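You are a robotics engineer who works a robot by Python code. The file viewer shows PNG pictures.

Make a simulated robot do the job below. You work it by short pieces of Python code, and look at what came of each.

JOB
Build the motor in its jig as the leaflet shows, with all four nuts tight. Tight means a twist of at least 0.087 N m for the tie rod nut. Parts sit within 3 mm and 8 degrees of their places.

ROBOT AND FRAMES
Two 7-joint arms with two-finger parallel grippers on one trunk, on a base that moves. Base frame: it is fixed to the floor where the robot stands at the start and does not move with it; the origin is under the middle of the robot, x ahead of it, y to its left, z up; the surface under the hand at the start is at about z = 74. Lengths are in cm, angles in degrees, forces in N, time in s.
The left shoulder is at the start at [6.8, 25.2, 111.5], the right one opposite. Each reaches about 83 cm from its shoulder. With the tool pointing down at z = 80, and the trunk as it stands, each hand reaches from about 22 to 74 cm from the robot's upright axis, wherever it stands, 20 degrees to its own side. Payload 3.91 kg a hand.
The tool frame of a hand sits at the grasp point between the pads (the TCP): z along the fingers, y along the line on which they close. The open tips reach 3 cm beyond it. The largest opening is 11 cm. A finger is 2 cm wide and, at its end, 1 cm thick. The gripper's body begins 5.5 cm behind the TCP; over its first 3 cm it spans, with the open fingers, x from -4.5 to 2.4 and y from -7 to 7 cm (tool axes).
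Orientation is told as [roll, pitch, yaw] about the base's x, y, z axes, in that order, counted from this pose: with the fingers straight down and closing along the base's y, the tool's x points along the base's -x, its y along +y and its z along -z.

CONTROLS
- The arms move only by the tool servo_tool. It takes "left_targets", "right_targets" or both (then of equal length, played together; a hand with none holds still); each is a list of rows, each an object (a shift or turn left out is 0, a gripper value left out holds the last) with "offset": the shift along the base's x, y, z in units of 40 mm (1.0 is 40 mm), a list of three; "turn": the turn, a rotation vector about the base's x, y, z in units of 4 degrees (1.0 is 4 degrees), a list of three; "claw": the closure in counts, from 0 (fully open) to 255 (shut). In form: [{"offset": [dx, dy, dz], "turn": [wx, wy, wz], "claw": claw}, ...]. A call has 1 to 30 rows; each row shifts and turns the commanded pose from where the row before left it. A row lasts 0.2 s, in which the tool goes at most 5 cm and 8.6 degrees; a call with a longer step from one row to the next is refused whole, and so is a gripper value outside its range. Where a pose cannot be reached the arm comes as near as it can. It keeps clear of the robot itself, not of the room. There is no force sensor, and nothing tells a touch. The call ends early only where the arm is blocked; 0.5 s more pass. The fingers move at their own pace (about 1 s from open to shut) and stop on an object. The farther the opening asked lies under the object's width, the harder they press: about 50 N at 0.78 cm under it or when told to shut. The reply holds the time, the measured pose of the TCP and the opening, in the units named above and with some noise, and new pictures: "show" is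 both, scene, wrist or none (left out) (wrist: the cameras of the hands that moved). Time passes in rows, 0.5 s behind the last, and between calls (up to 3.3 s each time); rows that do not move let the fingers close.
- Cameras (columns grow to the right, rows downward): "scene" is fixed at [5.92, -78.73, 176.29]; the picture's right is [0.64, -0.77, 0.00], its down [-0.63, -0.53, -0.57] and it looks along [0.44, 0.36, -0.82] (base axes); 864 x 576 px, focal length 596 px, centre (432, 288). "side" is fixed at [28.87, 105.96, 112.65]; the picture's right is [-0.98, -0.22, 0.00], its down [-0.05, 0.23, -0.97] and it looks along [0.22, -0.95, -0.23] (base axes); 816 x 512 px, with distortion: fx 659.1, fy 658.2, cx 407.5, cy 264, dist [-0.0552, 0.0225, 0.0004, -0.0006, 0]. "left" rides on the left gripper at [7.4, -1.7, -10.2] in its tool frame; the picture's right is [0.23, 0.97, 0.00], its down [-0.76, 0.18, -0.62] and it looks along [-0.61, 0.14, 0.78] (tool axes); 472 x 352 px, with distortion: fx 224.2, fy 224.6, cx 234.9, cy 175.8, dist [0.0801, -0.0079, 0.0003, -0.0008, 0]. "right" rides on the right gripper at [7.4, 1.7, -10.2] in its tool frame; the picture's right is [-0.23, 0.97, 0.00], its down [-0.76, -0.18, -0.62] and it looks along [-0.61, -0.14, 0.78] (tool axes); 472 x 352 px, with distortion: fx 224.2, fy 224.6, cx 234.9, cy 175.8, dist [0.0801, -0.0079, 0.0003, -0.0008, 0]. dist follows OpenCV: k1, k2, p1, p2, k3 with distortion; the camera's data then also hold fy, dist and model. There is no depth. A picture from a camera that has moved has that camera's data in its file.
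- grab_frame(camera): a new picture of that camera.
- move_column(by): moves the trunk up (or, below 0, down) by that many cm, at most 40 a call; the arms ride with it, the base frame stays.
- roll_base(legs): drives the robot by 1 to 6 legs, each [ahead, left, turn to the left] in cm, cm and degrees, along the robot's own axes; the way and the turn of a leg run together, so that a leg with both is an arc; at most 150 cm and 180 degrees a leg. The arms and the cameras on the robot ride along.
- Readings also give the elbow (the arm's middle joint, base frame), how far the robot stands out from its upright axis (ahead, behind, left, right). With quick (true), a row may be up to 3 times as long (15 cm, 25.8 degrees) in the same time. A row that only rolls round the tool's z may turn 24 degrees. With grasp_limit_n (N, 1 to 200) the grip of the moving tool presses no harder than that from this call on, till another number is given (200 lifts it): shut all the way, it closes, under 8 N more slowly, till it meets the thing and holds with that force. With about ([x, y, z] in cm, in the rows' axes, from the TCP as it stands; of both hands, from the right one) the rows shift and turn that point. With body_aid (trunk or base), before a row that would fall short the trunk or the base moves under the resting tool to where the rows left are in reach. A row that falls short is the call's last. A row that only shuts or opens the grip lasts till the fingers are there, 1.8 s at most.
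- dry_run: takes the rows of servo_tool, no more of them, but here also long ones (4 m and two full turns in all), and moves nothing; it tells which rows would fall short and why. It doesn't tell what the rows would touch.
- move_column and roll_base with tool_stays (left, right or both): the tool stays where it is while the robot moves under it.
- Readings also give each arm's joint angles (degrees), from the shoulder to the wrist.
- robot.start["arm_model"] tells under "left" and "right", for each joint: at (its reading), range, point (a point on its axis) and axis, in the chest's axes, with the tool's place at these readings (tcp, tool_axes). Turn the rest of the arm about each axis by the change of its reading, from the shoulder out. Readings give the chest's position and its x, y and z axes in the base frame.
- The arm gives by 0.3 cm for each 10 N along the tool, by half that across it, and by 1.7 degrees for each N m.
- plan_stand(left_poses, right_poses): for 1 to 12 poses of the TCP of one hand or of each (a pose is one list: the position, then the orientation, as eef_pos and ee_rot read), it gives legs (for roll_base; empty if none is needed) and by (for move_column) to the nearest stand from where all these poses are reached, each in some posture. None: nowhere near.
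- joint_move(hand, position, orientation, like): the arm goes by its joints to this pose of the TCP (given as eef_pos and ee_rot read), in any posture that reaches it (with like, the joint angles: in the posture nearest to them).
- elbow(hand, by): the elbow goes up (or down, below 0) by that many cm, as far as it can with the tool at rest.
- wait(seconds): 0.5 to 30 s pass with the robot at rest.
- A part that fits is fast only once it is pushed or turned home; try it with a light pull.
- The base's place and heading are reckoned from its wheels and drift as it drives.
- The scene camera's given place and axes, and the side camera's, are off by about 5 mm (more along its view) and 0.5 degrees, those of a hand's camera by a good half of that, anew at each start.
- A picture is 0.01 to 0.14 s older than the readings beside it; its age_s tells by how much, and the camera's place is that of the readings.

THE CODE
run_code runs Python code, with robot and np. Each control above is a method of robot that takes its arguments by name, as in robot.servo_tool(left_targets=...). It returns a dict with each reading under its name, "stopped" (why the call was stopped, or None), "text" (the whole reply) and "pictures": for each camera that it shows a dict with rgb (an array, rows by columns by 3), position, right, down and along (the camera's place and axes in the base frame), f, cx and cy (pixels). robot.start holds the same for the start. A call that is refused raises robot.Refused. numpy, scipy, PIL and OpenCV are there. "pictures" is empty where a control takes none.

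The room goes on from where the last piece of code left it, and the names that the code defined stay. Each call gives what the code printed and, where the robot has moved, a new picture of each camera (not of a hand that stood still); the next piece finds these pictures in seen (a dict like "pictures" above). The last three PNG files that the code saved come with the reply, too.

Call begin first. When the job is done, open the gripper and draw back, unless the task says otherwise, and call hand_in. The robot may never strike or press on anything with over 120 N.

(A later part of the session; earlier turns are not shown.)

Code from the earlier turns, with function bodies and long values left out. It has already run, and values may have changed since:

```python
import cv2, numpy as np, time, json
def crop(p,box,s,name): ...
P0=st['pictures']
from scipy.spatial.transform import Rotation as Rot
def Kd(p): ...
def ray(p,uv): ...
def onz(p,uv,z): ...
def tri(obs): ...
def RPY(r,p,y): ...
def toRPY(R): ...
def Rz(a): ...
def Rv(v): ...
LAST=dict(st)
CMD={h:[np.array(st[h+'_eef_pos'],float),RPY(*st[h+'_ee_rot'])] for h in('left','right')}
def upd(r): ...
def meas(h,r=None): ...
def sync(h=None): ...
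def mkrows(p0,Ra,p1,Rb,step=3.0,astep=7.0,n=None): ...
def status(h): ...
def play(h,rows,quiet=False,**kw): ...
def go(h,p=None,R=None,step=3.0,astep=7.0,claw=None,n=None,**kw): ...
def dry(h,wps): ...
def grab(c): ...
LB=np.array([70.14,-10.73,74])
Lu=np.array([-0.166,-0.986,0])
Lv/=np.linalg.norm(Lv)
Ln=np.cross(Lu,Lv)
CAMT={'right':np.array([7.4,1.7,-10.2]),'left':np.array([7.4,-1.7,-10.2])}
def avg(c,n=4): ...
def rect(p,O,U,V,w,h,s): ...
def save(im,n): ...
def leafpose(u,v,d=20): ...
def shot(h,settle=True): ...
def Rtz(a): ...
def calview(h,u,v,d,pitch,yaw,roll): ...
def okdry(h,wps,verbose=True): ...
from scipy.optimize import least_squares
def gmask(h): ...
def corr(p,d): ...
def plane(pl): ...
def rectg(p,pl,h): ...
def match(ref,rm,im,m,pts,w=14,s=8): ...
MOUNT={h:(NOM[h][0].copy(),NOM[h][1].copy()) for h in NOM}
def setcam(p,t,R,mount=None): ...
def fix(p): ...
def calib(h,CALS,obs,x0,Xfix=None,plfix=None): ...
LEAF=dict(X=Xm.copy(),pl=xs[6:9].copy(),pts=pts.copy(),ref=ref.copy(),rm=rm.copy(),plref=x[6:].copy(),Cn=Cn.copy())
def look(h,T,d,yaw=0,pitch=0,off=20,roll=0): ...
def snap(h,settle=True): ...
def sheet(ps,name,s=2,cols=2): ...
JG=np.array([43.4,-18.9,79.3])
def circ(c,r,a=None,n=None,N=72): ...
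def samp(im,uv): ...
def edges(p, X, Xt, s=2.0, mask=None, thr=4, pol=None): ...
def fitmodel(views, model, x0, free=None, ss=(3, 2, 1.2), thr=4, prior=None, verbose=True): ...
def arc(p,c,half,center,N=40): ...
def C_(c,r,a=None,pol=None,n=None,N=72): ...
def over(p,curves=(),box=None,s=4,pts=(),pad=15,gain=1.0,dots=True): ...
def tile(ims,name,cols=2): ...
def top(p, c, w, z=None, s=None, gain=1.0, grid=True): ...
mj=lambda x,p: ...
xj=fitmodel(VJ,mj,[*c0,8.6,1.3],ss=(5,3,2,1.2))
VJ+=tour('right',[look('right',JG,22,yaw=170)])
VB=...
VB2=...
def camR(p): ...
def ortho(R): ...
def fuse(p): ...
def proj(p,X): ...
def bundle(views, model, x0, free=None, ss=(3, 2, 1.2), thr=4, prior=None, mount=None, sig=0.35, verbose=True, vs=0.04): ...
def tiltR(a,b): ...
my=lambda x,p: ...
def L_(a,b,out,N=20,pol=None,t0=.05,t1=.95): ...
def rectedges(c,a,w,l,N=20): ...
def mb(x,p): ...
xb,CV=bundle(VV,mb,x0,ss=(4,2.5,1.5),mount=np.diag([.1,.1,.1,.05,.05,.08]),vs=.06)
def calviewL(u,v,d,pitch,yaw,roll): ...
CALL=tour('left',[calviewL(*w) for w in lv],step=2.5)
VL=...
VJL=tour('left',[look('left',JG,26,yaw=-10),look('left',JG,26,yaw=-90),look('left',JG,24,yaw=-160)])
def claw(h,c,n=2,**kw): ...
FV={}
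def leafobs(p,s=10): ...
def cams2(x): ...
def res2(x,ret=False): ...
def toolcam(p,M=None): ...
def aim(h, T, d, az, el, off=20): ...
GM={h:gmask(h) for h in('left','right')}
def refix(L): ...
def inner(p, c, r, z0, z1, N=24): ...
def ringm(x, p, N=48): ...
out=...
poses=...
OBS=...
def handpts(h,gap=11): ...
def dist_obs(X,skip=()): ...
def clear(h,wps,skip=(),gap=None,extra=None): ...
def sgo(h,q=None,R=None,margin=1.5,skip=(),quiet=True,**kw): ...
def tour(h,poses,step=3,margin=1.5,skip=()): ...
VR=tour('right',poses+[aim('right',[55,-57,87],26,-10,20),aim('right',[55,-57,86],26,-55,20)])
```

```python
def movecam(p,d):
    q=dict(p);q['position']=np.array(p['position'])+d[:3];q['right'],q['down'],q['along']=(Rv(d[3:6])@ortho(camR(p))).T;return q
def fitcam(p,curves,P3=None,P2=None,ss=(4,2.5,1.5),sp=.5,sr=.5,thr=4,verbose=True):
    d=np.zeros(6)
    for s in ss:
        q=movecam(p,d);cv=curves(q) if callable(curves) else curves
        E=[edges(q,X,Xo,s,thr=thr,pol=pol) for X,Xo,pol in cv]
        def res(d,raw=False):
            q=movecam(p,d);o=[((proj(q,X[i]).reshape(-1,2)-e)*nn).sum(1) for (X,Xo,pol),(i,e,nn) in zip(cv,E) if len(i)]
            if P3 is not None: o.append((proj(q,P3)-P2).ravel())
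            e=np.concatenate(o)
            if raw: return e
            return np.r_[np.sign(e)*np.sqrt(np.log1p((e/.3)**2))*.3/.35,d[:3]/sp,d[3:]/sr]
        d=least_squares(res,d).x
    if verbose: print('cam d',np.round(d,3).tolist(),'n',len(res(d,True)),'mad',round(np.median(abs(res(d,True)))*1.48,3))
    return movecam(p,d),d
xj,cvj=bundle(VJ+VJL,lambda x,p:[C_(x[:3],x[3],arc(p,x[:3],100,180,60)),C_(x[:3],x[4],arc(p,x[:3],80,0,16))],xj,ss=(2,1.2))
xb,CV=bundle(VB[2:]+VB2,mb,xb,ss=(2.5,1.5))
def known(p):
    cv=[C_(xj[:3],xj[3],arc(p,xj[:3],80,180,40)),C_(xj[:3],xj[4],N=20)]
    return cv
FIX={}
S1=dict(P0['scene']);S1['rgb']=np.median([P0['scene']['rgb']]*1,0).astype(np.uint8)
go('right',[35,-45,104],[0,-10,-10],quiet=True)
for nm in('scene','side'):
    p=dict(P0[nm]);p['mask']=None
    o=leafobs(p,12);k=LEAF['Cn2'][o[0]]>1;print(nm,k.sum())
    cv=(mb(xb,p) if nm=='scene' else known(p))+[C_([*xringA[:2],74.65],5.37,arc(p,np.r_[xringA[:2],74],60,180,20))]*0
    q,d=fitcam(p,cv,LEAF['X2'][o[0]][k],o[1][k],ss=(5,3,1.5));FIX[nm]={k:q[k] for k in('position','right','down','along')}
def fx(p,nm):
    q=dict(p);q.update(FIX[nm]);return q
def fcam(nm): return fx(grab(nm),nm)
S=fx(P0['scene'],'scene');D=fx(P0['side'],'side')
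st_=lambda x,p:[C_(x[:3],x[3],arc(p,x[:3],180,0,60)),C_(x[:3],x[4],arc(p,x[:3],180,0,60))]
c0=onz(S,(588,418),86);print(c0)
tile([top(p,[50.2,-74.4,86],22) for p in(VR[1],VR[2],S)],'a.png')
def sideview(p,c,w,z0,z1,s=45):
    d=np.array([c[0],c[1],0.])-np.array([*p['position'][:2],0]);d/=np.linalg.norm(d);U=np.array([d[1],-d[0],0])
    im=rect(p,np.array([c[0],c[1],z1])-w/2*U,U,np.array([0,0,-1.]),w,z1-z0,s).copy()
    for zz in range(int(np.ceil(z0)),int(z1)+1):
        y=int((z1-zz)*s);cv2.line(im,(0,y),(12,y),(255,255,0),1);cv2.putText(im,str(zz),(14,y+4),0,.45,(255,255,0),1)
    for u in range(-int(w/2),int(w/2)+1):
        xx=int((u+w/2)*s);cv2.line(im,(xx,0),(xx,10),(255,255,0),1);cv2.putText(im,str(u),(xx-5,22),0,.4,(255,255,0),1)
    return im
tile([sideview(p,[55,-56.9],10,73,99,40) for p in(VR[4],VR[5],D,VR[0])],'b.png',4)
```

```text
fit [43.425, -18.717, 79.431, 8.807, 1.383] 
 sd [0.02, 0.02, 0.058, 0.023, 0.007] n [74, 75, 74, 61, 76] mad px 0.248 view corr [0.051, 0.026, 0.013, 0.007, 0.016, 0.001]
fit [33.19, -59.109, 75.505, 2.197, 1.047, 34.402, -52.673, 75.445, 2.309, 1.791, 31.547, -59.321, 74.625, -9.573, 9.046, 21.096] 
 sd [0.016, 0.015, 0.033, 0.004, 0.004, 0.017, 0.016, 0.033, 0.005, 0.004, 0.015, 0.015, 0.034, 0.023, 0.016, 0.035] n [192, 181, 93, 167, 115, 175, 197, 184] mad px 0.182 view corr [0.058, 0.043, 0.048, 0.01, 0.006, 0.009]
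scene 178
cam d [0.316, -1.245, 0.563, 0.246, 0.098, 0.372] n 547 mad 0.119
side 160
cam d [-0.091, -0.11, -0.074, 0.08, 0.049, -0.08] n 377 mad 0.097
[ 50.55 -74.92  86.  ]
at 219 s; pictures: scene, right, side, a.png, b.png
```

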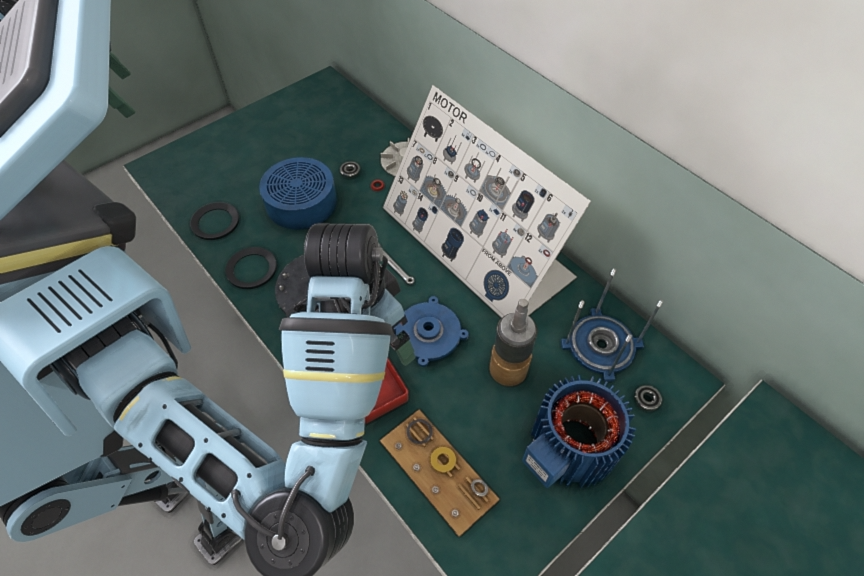

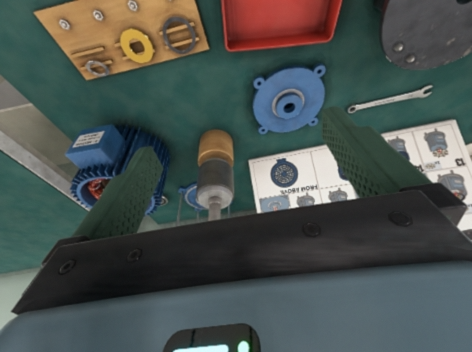

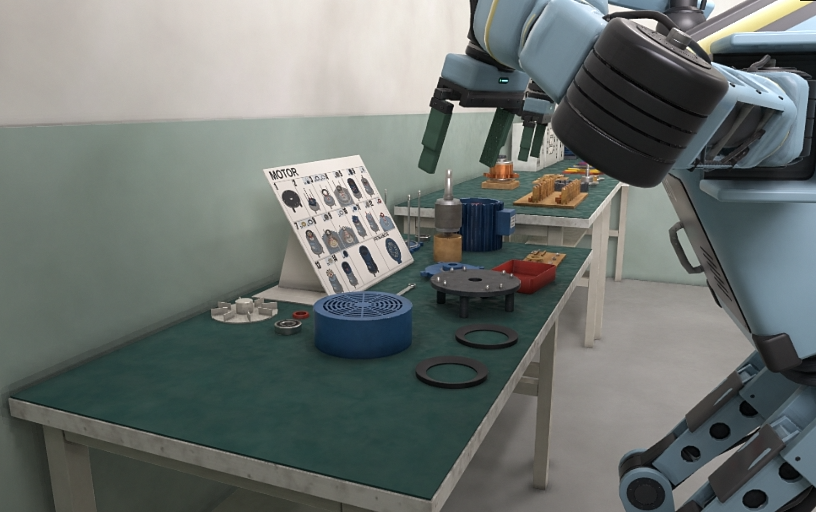

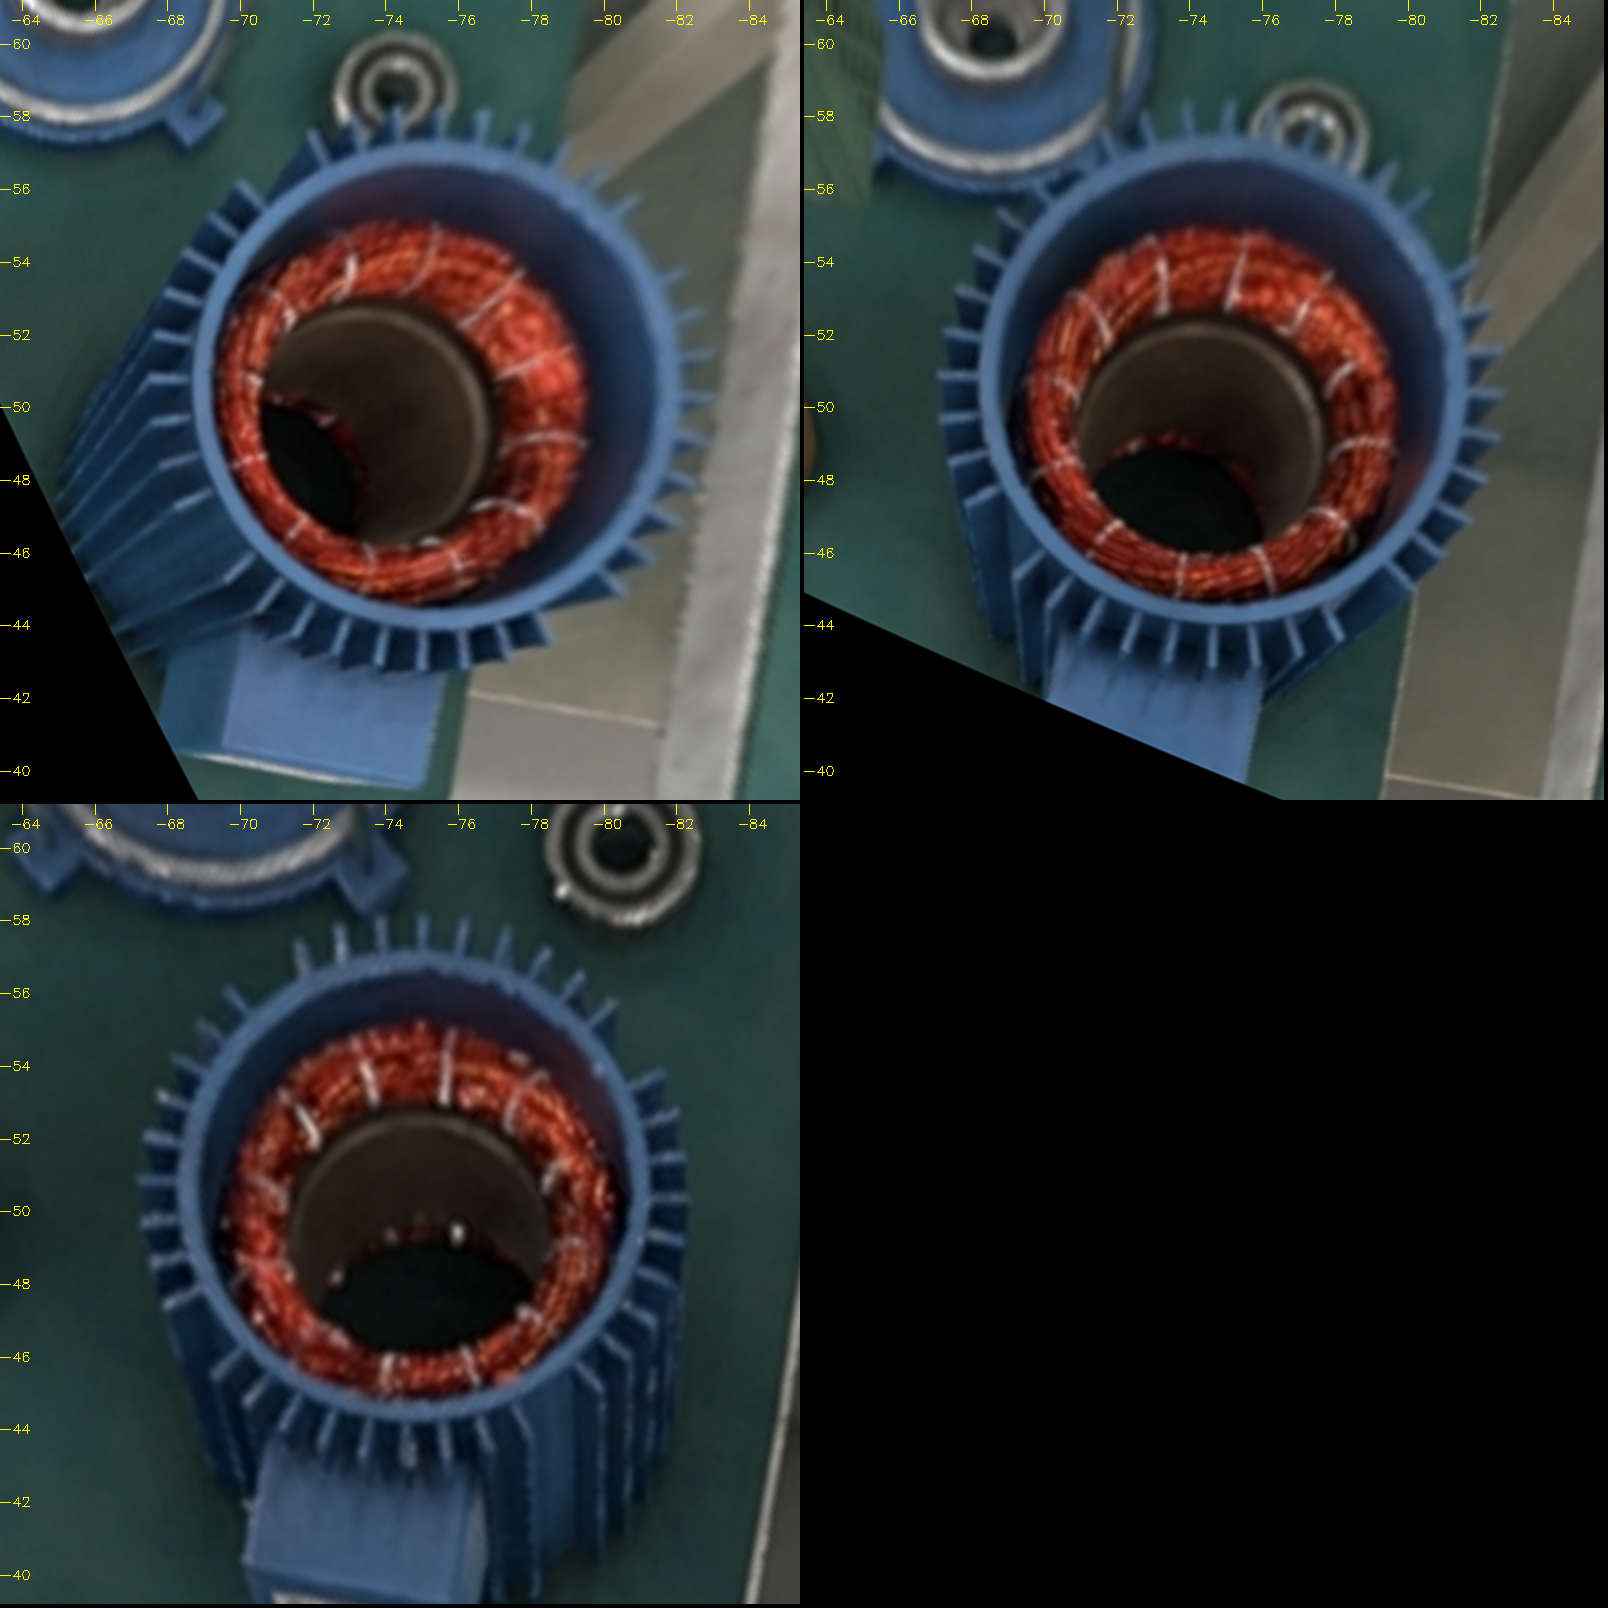

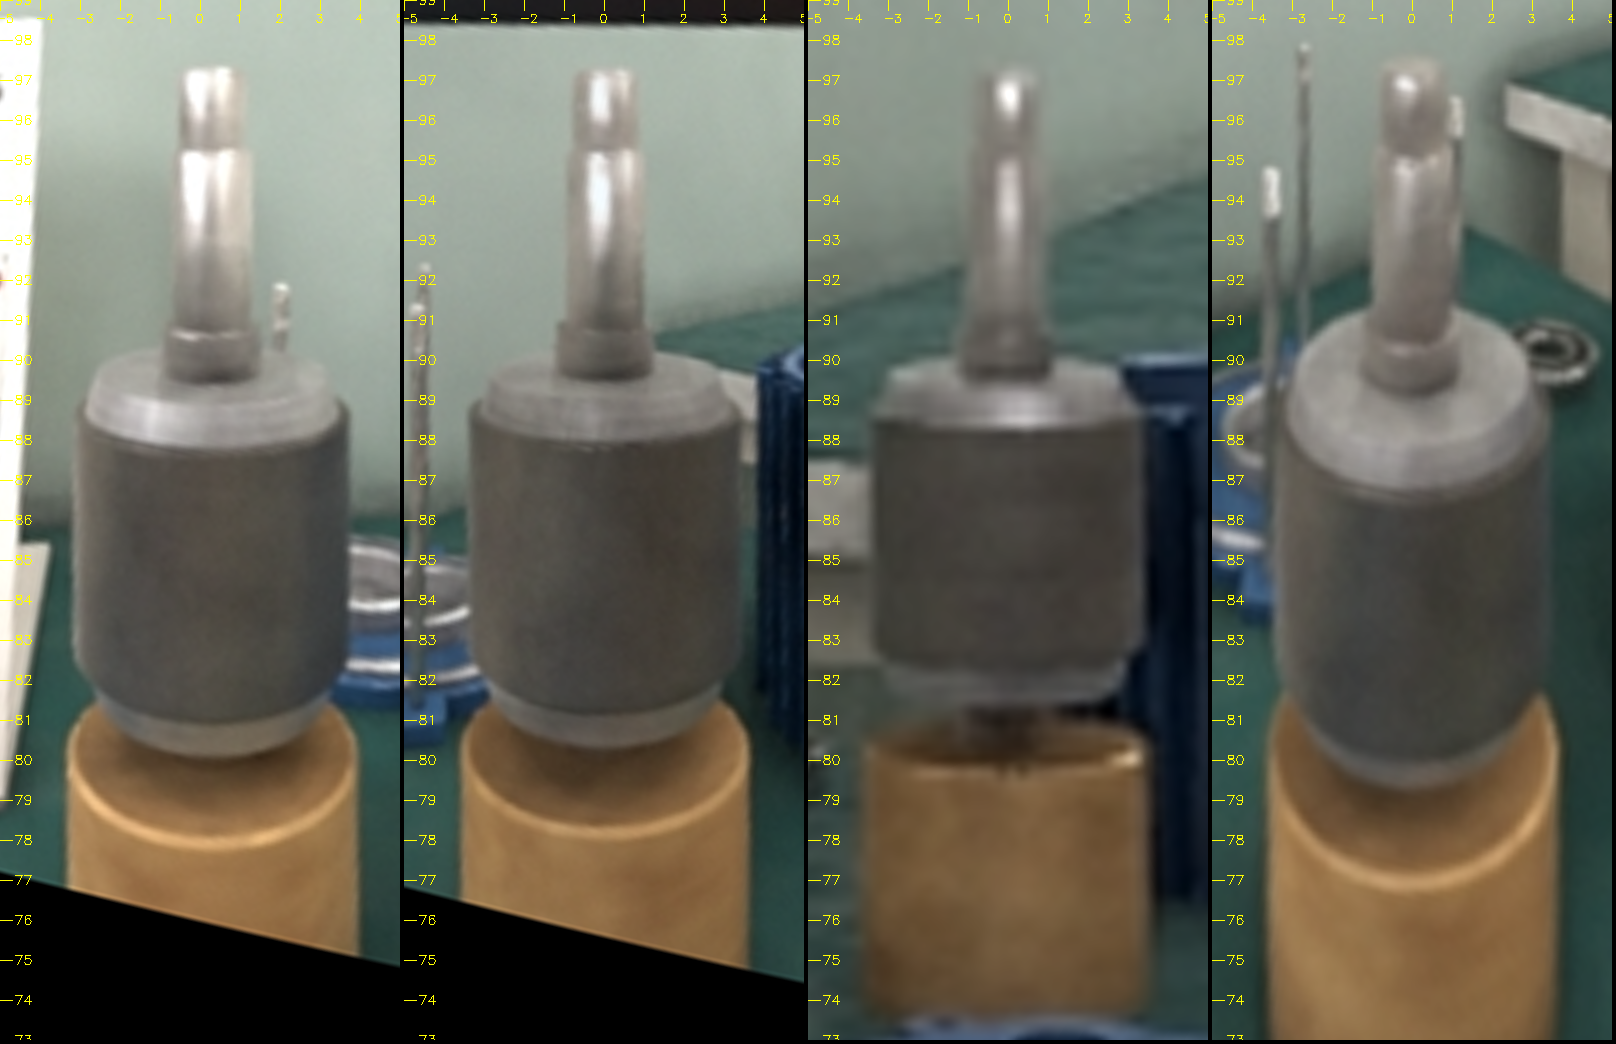

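```python
def sil(p,c,r,z0,z1,N=14,pol=None):
    # the two silhouette lines of an upright cylinder
    d=np.array(c[:2])-p['position'][:2];L=np.linalg.norm(d);a=np.arctan2(d[1],d[0]);b=np.arccos(np.clip(r/L,0,1));out=[]
    for sg in(-1,1):
        n=np.array([np.cos(a+np.pi+sg*b),np.sin(a+np.pi+sg*b),0]);o=np.array([c[0],c[1],0])+r*n
        out.append(L_(o+[0,0,z0],o+[0,0,z1],n,N,pol))
    return out
st_=lambda x,p:[C_(x[:3],x[3],arc(p,x[:3],180,0,80)),C_(x[:3],x[4],arc(p,x[:3],180,0,80))]
vs=[VR[1],VR[2],VR[3],S]
xst,cv=bundle(vs,st_,[50.4,-74.95,86.9,6.43,5.9],ss=(2.5,1.5,1))
out=[over(p,st_(xst,p),s=600,gain=1.3) for p in cv]
mr=lambda x,p:sil(p,x,x[2],83.2,88.2)+sil(p,x,x[3],91.5,95)+sil(p,x,x[4],95.6,97,6)+sil(p,x[5:7],x[7],76,80)
vs=[VR[0],VR[3],VR[4],VR[5],D]
xro,cv2_=bundle(vs,mr,[54.9,-57.15,3.42,.98,.8,54.9,-57.15,3.6],ss=(3,1.5,1))
tile(out,'a.png')
tile([top(p,[71,-68.4,75.6],22) for p in(VR[1],S)],'b.png')
def lugs(c,R,a): return [np.array([c[0]+R*np.cos(np.radians(a+90*k)),c[1]+R*np.sin(np.radians(a+90*k)),c[2]]) for k in range(4)]
def mrs(x,p):
    # x,y,z(disc top),Rdisc,Rbolt,ang,zlug,rlug,rhole,zboss,rboss,rbore
    c=x[:3];o=[C_(c,x[3],np.linspace(x[5]+14+90*k,x[5]+76+90*k,12)) for k in range(4)]
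    for k,l in enumerate(lugs([x[0],x[1],x[6]],x[4],x[5])):
        o+=[C_(l,x[7],np.linspace(x[5]+90*k-110,x[5]+90*k+110,14)),C_(l,x[8],N=12)]
    return o+[C_([x[0],x[1],x[9]],x[10],N=30),C_([x[0],x[1],x[9]],x[11],N=20)]
vs=[VB[0],VB[1],S]
xrs,cv=bundle(vs,mrs,[51.3,-40.5,75.6,6.45,7.0,31.8,75.6,.97,.35,76.8,2.35,1.05],ss=(3,2,1.2))
tile([over(p,mrs(xrs,p),s=700,gain=1.3) for p in cv[:2]],'c.png')
```

```text
fit [50.219, -74.823, 86.986, 6.419, 5.893] 
 sd [0.019, 0.008, 0.036, 0.007, 0.007] n [160, 159, 158, 159] mad px 0.298 view corr [0.023, 0.057, 0.028, 0.011, 0.016, 0.007]
fit [55.08, -57.185, 3.439, 0.991, 0.829, 55.091, -57.183, 3.608] 
 sd [0.015, 0.028, 0.008, 0.006, 0.009, 0.016, 0.029, 0.006] n [85, 83, 78, 85, 93] mad px 0.248 view corr [0.031, 0.043, 0.0, 0.012, 0.004, 0.013]
fit [51.202, -40.497, 75.789, 6.398, 6.946, 31.876, 75.899, 0.945, 0.329, 77.09, 2.407, 1.032] 
 sd [0.021, 0.018, 0.044, 0.01, 0.012, 0.038, 0.044, 0.004, 0.004, 0.045, 0.009, 0.006] n [193, 192, 198] mad px 0.174 view corr [0.007, 0.022, 0.02, 0.004, 0.002, 0.004]
at 219 s; pictures: a.png, b.png, c.png
```

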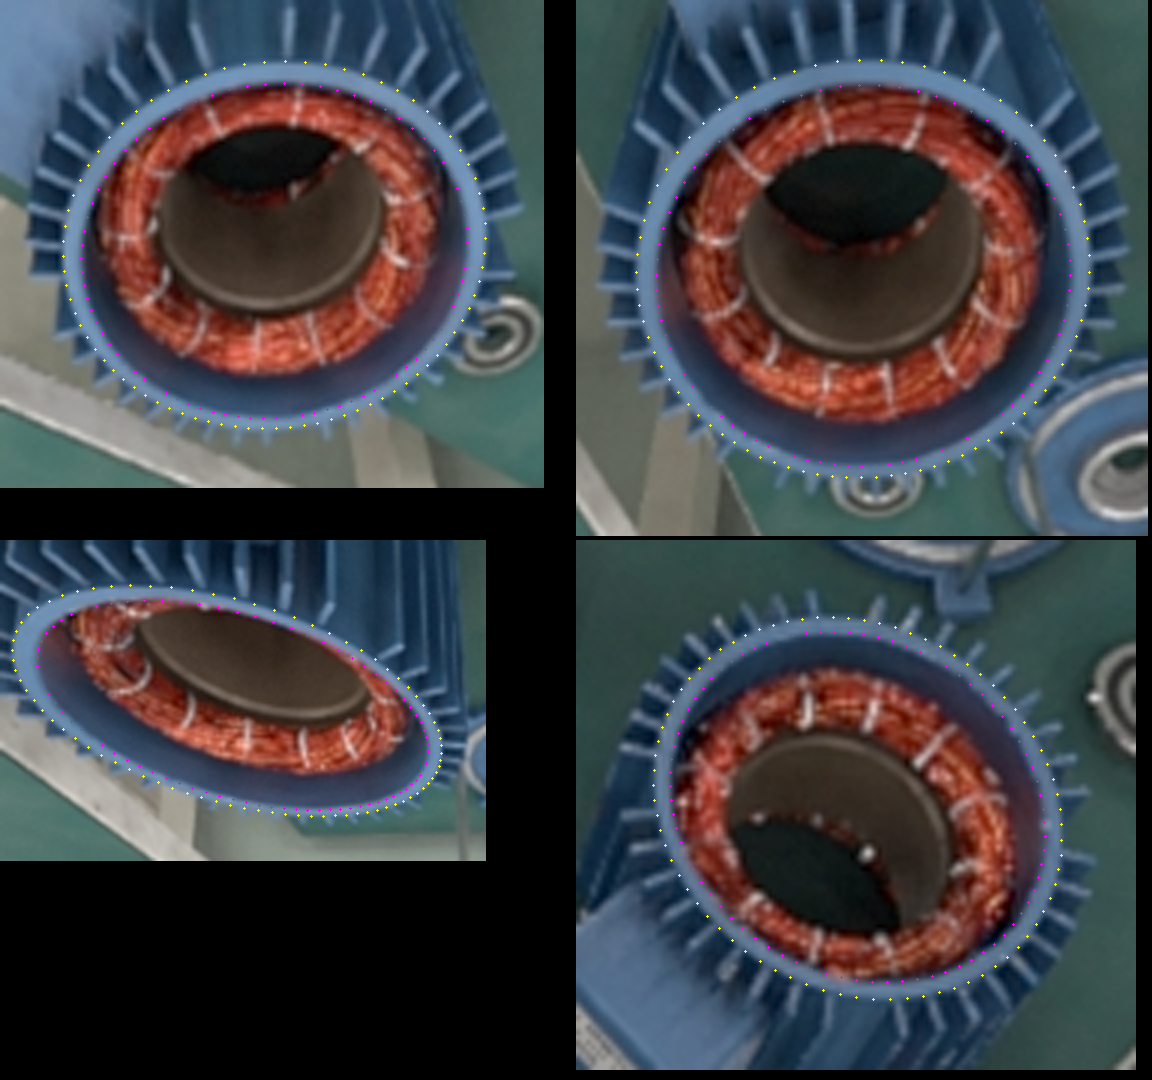

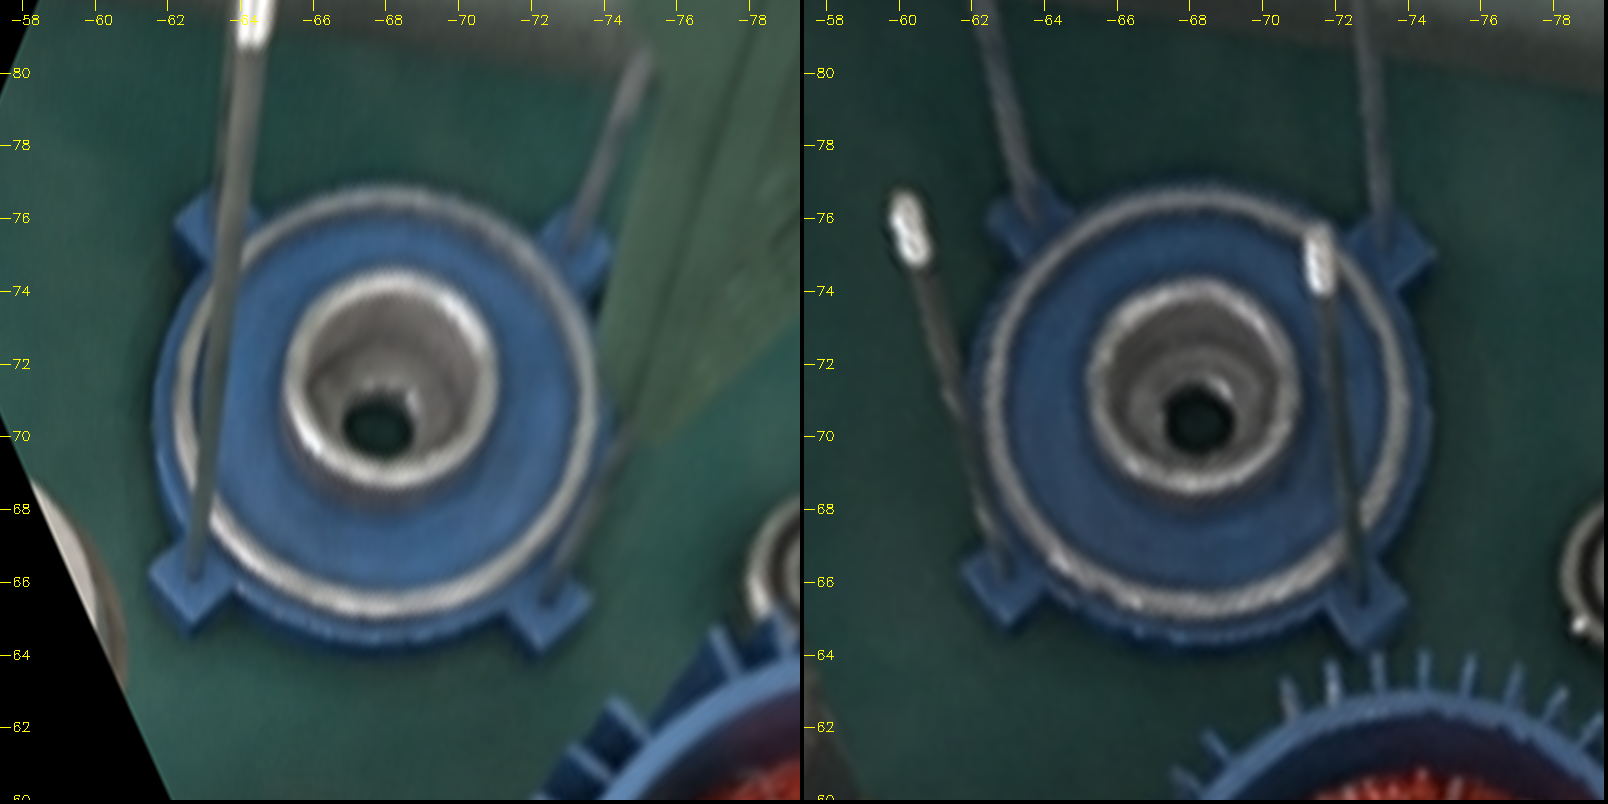

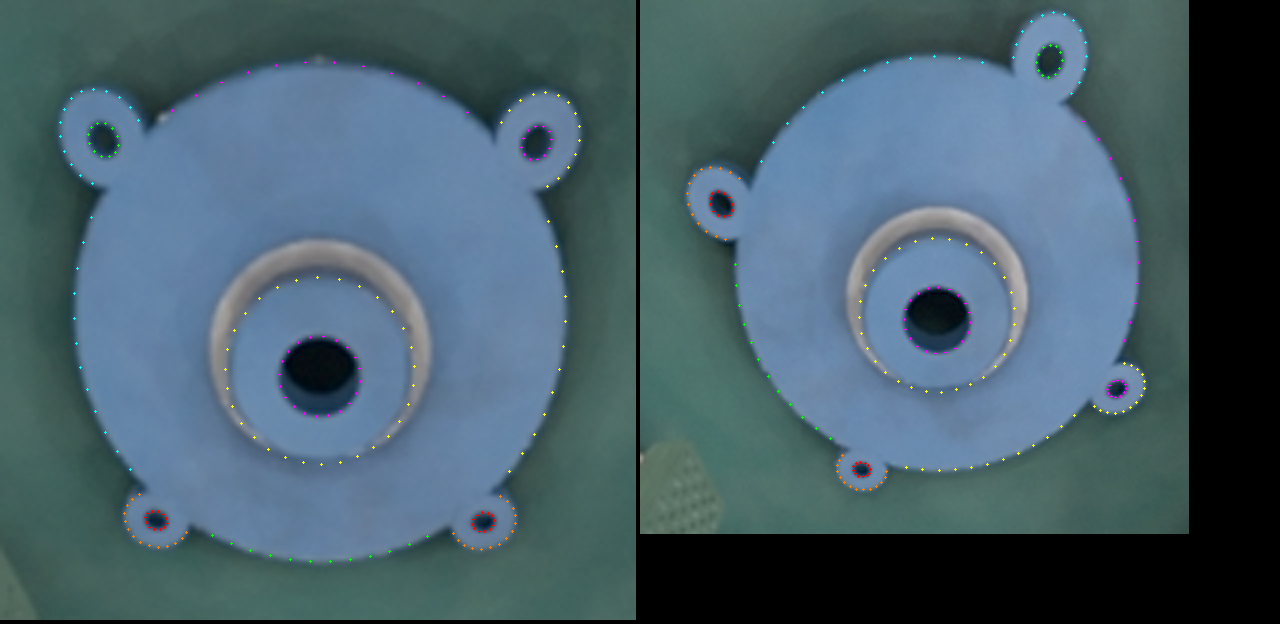

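```python
AM=robot.start['arm_model']
def chest(r=None):
    r=r or LAST; return np.array(r['chest position'],float),ortho(np.array(r['chest axes'],float).T)
def fk(h,J,ch=None):
    a=AM[h];Rm=np.eye(3);t=np.zeros(3);pts=[]
    for i in range(7):
        p=np.array(a['point'][i]);ax=np.array(a['axis'][i]);ax=ax/np.linalg.norm(ax)
        pts.append(Rm@p+t)
        Q=Rot.from_rotvec(ax*np.radians(J[i]-a['at'][i])).as_matrix()
        t=t+Rm@(p-Q@p);Rm=Rm@Q
    cp,cR=ch or chest()
    return cp+cR@(Rm@np.array(a['tcp'])+t),cR@Rm@ortho(np.array(a['tool_axes']).T),[cp+cR@p for p in pts]
for h in('left','right'):
    t,R,pp=fk(h,LAST[h+'_joint angles']);print(h,t-meas(h)[0],Rot.from_matrix(R@meas(h)[1].T).as_rotvec(degrees=True),pp[3],LAST[h+'_elbow'])
go('left',[42,28,104],[0,-10,-10],quiet=True)
CH=[]
for by in(12,-12,-10,10):
    r=upd(robot.move_column(by=by,tool_stays='both'));CH.append(chest())
    print(by,r['stopped'],r['t'],r['chest position'],r['chest axes'][0],r['trunk travel left (down, up)'],r['right_eef_pos'],r['right_ee_rot'],r['left_eef_pos'],r['right_joint angles'],r['stands out'])
print(CMD['right'][0],CMD['left'][0])
```

```text
left [-0.02 -0.06 -0.06] [-0.06 -0.08  0.15] [ 23.5   54.14 112.9 ] [23.67, 54.25, 113.03]
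right [-0.   0.1 -0.1] [-0.05  0.01  0.11] [  8.66 -58.24 107.1 ] [8.96, -58.42, 107.18]
12 None 222.5 [-0.06, -0.06, 124.8] [0.98, 0.0, -0.1991] [-50.0, 1.5] [34.74, -45.34, 103.79] [-0.4, -9.9, -10.2] [42.09, 27.93, 103.71] [9.0, 72.4, 10.3, 123.7, 72.5, -98.5, 39.0] [45.8, 28.0, 59.9, 64.7]
-12 None 224.8 [4.99, 0.13, 112.59] [0.8795, 0.0, -0.4759] [-38.0, 13.5] [34.78, -45.47, 104.02] [-0.3, -10.0, -10.3] [42.15, 27.93, 104.03] [20.1, 79.7, 37.8, 128.3, 92.5, -112.4, 43.7] [45.6, 29.7, 60.9, 65.5]
-10 None 226.3 [6.22, 0.03, 106.73] [0.8427, 0.0, -0.5384] [-31.6, 19.8] [34.78, -45.46, 104.04] [-0.3, -9.9, -10.3] [41.99, 27.81, 104.03] [22.7, 87.0, 47.1, 124.5, 102.1, -115.2, 45.2] [45.7, 31.3, 60.3, 65.3]
10 None 228.6 [4.21, -0.02, 115.96] [0.9032, 0.0, -0.4293] [-41.6, 9.8] [34.77, -45.29, 103.92] [-0.3, -9.9, -10.3] [41.97, 27.97, 104.0] [9.4, 78.5, 38.6, 129.2, 87.9, -107.2, 42.5] [45.6, 28.5, 61.0, 65.4]
[ 35. -45. 104.] [ 42.  28. 104.]
at 229 s; pictures: scene, left, side
```

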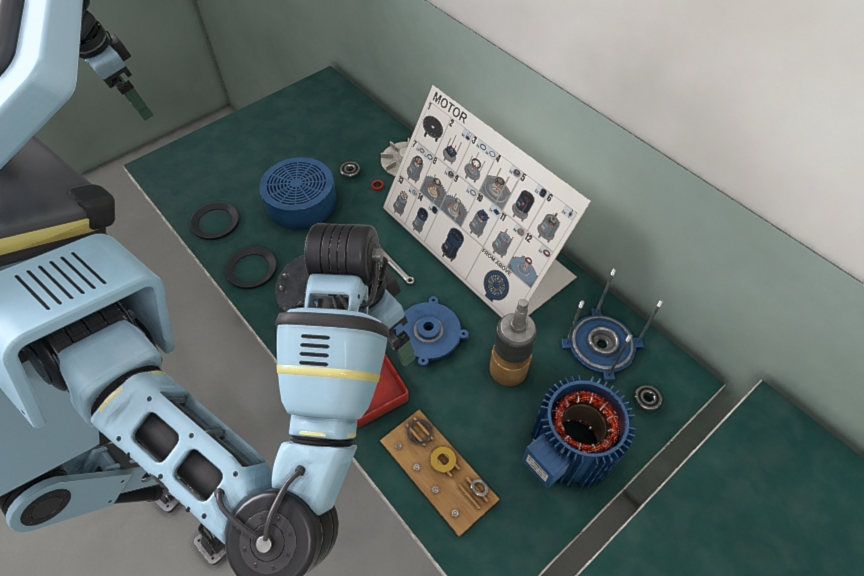

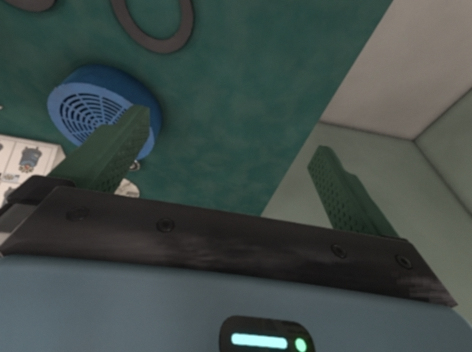

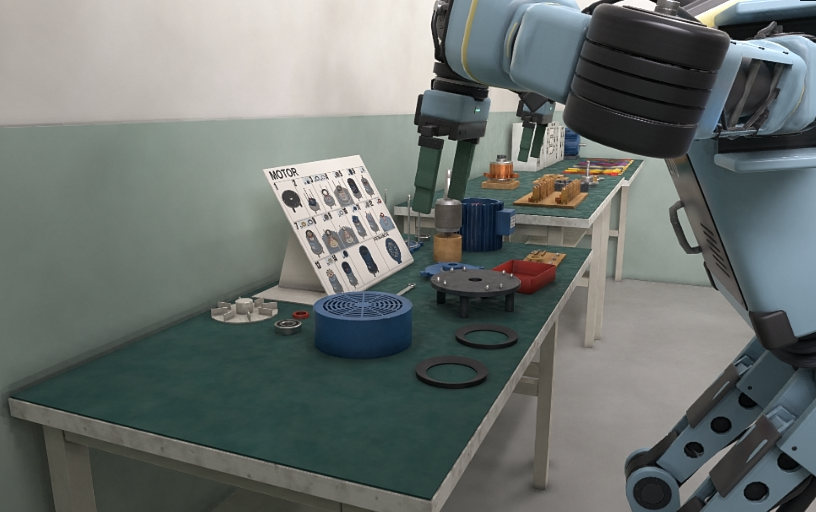

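```python
sync()
S=fx(seen['scene'],'scene');D=fx(seen['side'],'side')
for n,uv in[('leg a',(541,488)),('leg b',(590,347)),('leg c',(597,340)),('leg d',(622,282))]: print(n,onz(D,uv,0))
for n,uv in[('foot',(195,545)),('foot',(213,563)),('foot',(268,510)),('foot',(250,490))]: print(n,onz(fx(P0['scene'],'scene'),uv,1.5))
for uv in[(10,398),(433,499),(592,250)]: print('edge',onz(D,uv,74))
for uv in[(125,163),(443,575),(725,385),(332,66)]: print('edge',onz(S,uv,74))
def ony(p,uv,y):
    v=ray(p,uv)[0];return p['position']+v*(y-p['position'][1])/v[1]
D0=fx(P0['side'],'side')
for n,uv,y in[('belly',(760,350),12),('belly',(720,300),12),('handle',(670,240),0),('chest',(645,150),12),('knee',(619,490),10)]: print(n,ony(D0,uv,y))
crop(P0['side'],(400,200,816,512),3,'a.png')
```

```text
leg a [ 28.1  -75.54   0.  ]
leg b [   8.5  -203.01    0.  ]
leg c [   4.67 -213.8     0.  ]
leg d [ -17.44 -331.7     0.  ]
foot [-9.68 -6.87  1.5 ]
foot [ -9.36 -14.36   1.5 ]
foot [  9.5  -15.18   1.5 ]
foot [ 9.86 -6.9   1.5 ]
edge [99.71 38.12 74.  ]
edge [39.15 48.04 74.  ]
edge [ 18.03 -77.62  74.  ]
edge [40.28 47.94 74.  ]
edge [ 19.32 -70.63  74.  ]
edge [ 78.58 -90.49  74.  ]
edge [100.28  36.72  74.  ]
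belly [-0.46 12.   79.74]
belly [ 5.58 12.   86.63]
handle [10.92  0.   92.49]
chest [ 17.19  12.   106.93]
knee [16.44 10.   54.3 ]
at 229 s; pictures: a.png
```

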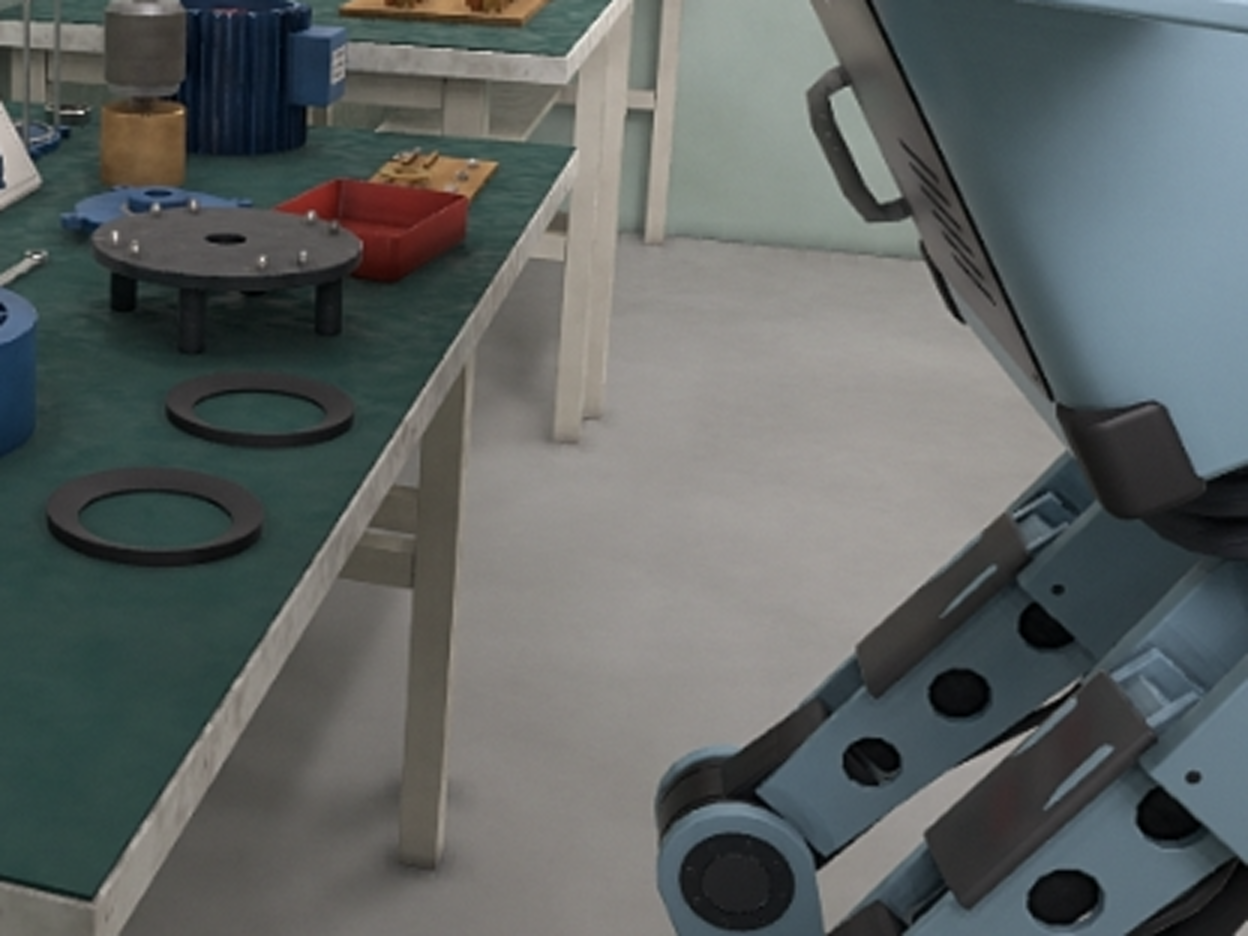

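```python
W=[np.eye(3),np.zeros(3)]   # world = W0 @ reading + W1
def meas(h,r=None):
    r=r or LAST
    return W[0]@np.array(r[h+'_eef_pos'],float)+W[1],W[0]@RPY(*r[h+'_ee_rot'])
def chest(r=None):
    r=r or LAST; return W[0]@np.array(r['chest position'],float)+W[1],W[0]@ortho(np.array(r['chest axes'],float).T)
def torob(rows):
    out=[]
    for w in rows:
        w=dict(w)
        for k in('offset','turn'):
            if k in w: w[k]=(W[0].T@np.array(w[k],float)).tolist()
        out.append(w)
    return out
def play(h,rows,quiet=False,**kw):
    r=None
    for i in range(0,len(rows),30):
        ch=rows[i:i+30]
        r=upd(robot.servo_tool(**{h+'_targets':torob(ch)},**kw))
        if r['stopped']:
            print('STOPPED',r['stopped']); sync(h); break
        for w in ch:
            CMD[h][0]=CMD[h][0]+4*np.array(w.get('offset',[0,0,0]),float)
            CMD[h][1]=Rv(4*np.array(w.get('turn',[0,0,0]),float))@CMD[h][1]
    if not quiet: status(h)
    return r
def okdry(h,wps,verbose=True):
    p,R=CMD[h];rows=[]
    for q,Q in wps:
        Q=RPY(*Q) if np.ndim(Q)==1 else Q
        rows+=mkrows(p,R,q,Q,10,20);p,R=np.array(q,float),Q
    r=robot.dry_run(**{h+'_targets':torob(rows)})
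    ok='every row is in reach' in r['text']
    if not ok and verbose: print(r['text'])
    return ok
def shot(h,settle=True):
    if settle: upd(robot.wait(seconds=0.5))
    p=dict(grab(h))
    p['position']=W[0]@p['position']+W[1]
    for k in('right','down','along'): p[k]=W[0]@p[k]
    p['tp'],p['tR']=meas(h); p['hand']=h; p['J']=LAST[h+'_joint angles']; p['gap']=LAST[h+'_finger_gap'];p['chest']=chest();p['cmd']=(CMD[h][0].copy(),CMD[h][1].copy())
    return p
def gapmask(h,gap,held=False):
    tc=toolcam(dict(FV[h][0]));m=np.full((352,472),255,np.uint8)
    for sg in(-1,1):
        for z0,z1,t in((3.0,0.3,1.1),(0.4,-5.5,1.55)):
            X=np.array([[xx,sg*(gap/2+yy),z] for xx in(-1,1.05) for yy in(0,t) for z in(z0,z1)])
            cv2.fillConvexPoly(m,cv2.convexHull(proj(tc,X).round().astype(np.int32)),0)
    poly=[(0,290),(40,255),(55,236),(143,227),(355,193),(445,180),(472,205),(472,352),(0,352)] if h=='right' else [(0,195),(20,175),(116,189),(328,223),(415,236),(472,300),(472,352),(0,352)]
    cv2.fillPoly(m,[np.array(poly)],0);return cv2.erode(m,np.ones((5,5),np.uint8))
def snap(h,settle=True):
    p=fix(shot(h,settle));p['mask']=gapmask(h,p['gap']);return p
def shiftview(p,dR,dt):
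    q=dict(p);q['tp']=dR@p['tp']+dt;q['tR']=dR@p['tR'];c=p['raw']
    q['raw']={k:(dR@c[k]+dt if k=='position' else dR@c[k]) for k in c}
    return fix(q)
def applyW(dR,dt):
    W[0]=dR@W[0];W[1]=dR@W[1]+dt
    for h in CMD: CMD[h]=[dR@CMD[h][0]+dt,dR@CMD[h][1]]
def base():
    x,y,a=LAST['robot x, y, heading'];p=W[0]@[x,y,0]+W[1];return np.array([p[0],p[1],a+np.degrees(np.arctan2(W[0][1,0],W[0][0,0]))])
def drive(x,y,a,**kw):
    b=base();d=Rz(-b[2])@[x-b[0],y-b[1],0];legs=[]
    if np.hypot(*d[:2])>.3: legs.append([float(d[0]),float(d[1]),0.])
    if abs(a-b[2])>.6: legs.append([0.,0.,float(a-b[2])])
    r=upd(robot.roll_base(legs=legs,**kw));sync()
    print('drive',r['stopped'],'t',r['t'],base(),r['chest position']);return r
print(base(),LAST['t'])
t0=time.time();r=drive(8,-42,0);print(time.time()-t0);print(r['text'])
```

```text
[ 0.1   0.08 -0.4 ] 228.6
drive None t 232.8 [  8.74 -41.25   0.  ] [12.75, -41.18, 116.0]
8.221144676208496
t: 232.8
left_eef_pos: [50.54, -13.34, 103.93]
left_ee_rot: [0.1, -10.0, -9.9]
left_finger_gap: 11.0
left_joint angles: [110.0, 64.0, -68.8, 127.4, 89.9, -98.5, 52.6]
left_elbow: [31.79, 12.68, 114.83]
right_eef_pos: [43.02, -86.55, 104.04]
right_ee_rot: [-0.3, -9.9, -10.3]
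right_finger_gap: 10.98
right_joint angles: [9.4, 78.5, 38.7, 129.1, 87.9, -107.3, 42.5]
right_elbow: [15.58, -99.59, 109.75]
trunk travel left (down, up): [-41.3, 10.1]
robot x, y, heading: [8.74, -41.25, -0.0]
stands out: [45.7, 28.5, 61.0, 65.4]
chest position: [12.75, -41.18, 116.0]
chest axes: [[0.9031, -0.0013, -0.4294], [0.0013, 1.0, -0.0004], [0.4294, -0.0002, 0.9031]]
at 233 s; pictures: scene, right, left, side
```

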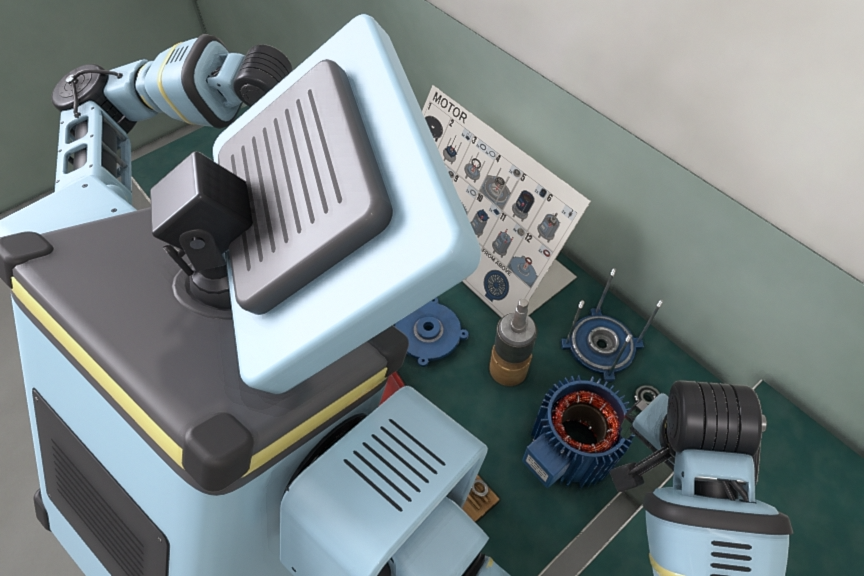

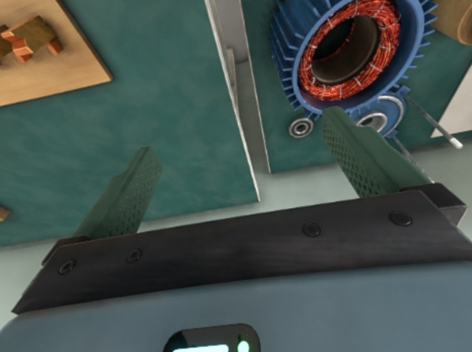

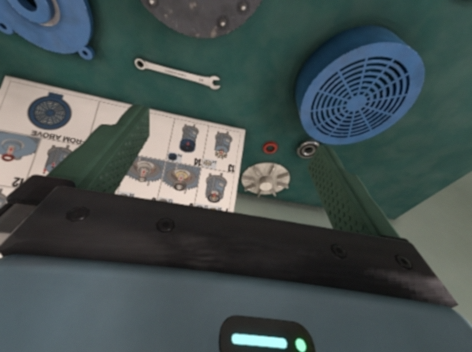

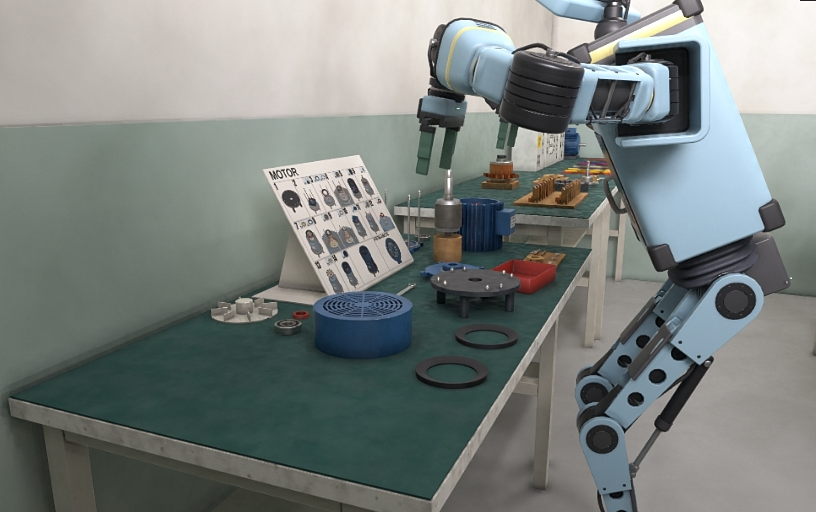

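```python
mcov=lambda x,p:[C_(x[:3],x[3],arc(p,x[:3],100,180,50))]+[C_(x[:3],x[4],N=60,pol=[.6,.6,.6])]
xcv,cv=bundle([VL[2],VL[3],VL[4],fx(P0['scene'],'scene')],mcov,[59.6,4.9,80.5,8.15,6.3],ss=(4,2,1.2))
LAND={'jig':lambda p:[C_(xj[:3],xj[3],arc(p,xj[:3],100,180,50))],'jighole':lambda p:[C_(xj[:3],xj[4],arc(p,xj[:3],80,0,16))],
 'rshield':lambda p:mrs(xrs,p),'stator':lambda p:st_(xst,p),'board':lambda p:rectedges(xb[10:13],xb[13],xb[14],xb[15],30),'rotor':lambda p:mr(xro,p),'cover':lambda p:mcov(xcv,p)[:1]}
def localize(views,names=None,ss=(8,5,3,1.5),leaf=True,apply=True,show=None,d0=None):
    names=names or list(LAND);n=len(views);c0=np.mean([p['T'] for p in views],0)*[1,1,0]
    y=np.zeros(3+6*n)
    if d0 is not None: y[:3]=d0
    def cams(y):
        dR=Rz(y[2]);dt=c0-dR@c0+[y[0],y[1],0]
        return [setcam(p,dR@p['T']+dt+y[3+6*i:6+6*i],Rv(y[6+6*i:9+6*i])@dR@p['R']) for i,p in enumerate(views)],dR,dt
    for s in ss:
        C=cams(y)[0];CVs=[sum([LAND[k](q) for k in names],[]) for q in C]
        E=[[edges(q,X,Xo,s,pol=pol,thr=6) for X,Xo,pol in cv] for q,cv in zip(C,CVs)]
        LO=[leafobs(q,12 if s>3 else 5) if leaf else None for q in C]
        def res(y,raw=False):
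            o=[]
            for q,cv,Ep,lo in zip(cams(y)[0],CVs,E,LO):
                o+=[((proj(q,X[i]).reshape(-1,2)-e)*nn).sum(1) for (X,Xo,pol),(i,e,nn) in zip(cv,Ep) if len(i)]
                if lo is not None:
                    k=LEAF['Cn2'][lo[0]]>1;o.append((proj(q,LEAF['X2'][lo[0]][k])-lo[1][k]).ravel())
            e=np.concatenate(o)
            if raw: return e
            c=max(.3,s/6)
            return np.r_[np.sign(e)*np.sqrt(np.log1p((e/c)**2))*c/.5,y[3:]/.045,y[:3]/2]
        y=least_squares(res,y,max_nfev=20).x
    C,dR,dt=cams(y);e=res(y,True)
    print('drift',np.round(y[:3],3).tolist(),'n',len(e),'mad',round(np.median(abs(e))*1.48,3),'view',np.round(y[3:].reshape(n,6),2).tolist())
    if show: tile([over(q,cv,box=(0,0,472,240),s=2) for q,cv in zip(C,CVs)],show,2)
    if apply: applyW(dR,dt)
    return C,[shiftview(p,dR,dt) for p in views]
sgo('left',*look('left',[47,-22,77],34,yaw=-20))
_=localize([snap('left'),snap('right',False)],show='a.png')
```

```text
fit [59.516, 5.004, 80.654, 7.799, 6.146] 
 sd [0.022, 0.023, 0.033, 0.016, 0.01] n [67, 66, 35, 90] mad px 0.459 view corr [0.021, 0.03, 0.01, 0.007, 0.003, 0.006]
drift [-0.037, 0.016, 0.289] n 307 mad 0.31 view [[0.01, 0.06, 0.01, 0.06, -0.02, -0.03], [-0.01, -0.06, 0.01, -0.0, 0.02, 0.04]]
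at 235 s; pictures: scene, left, side, a.png
```

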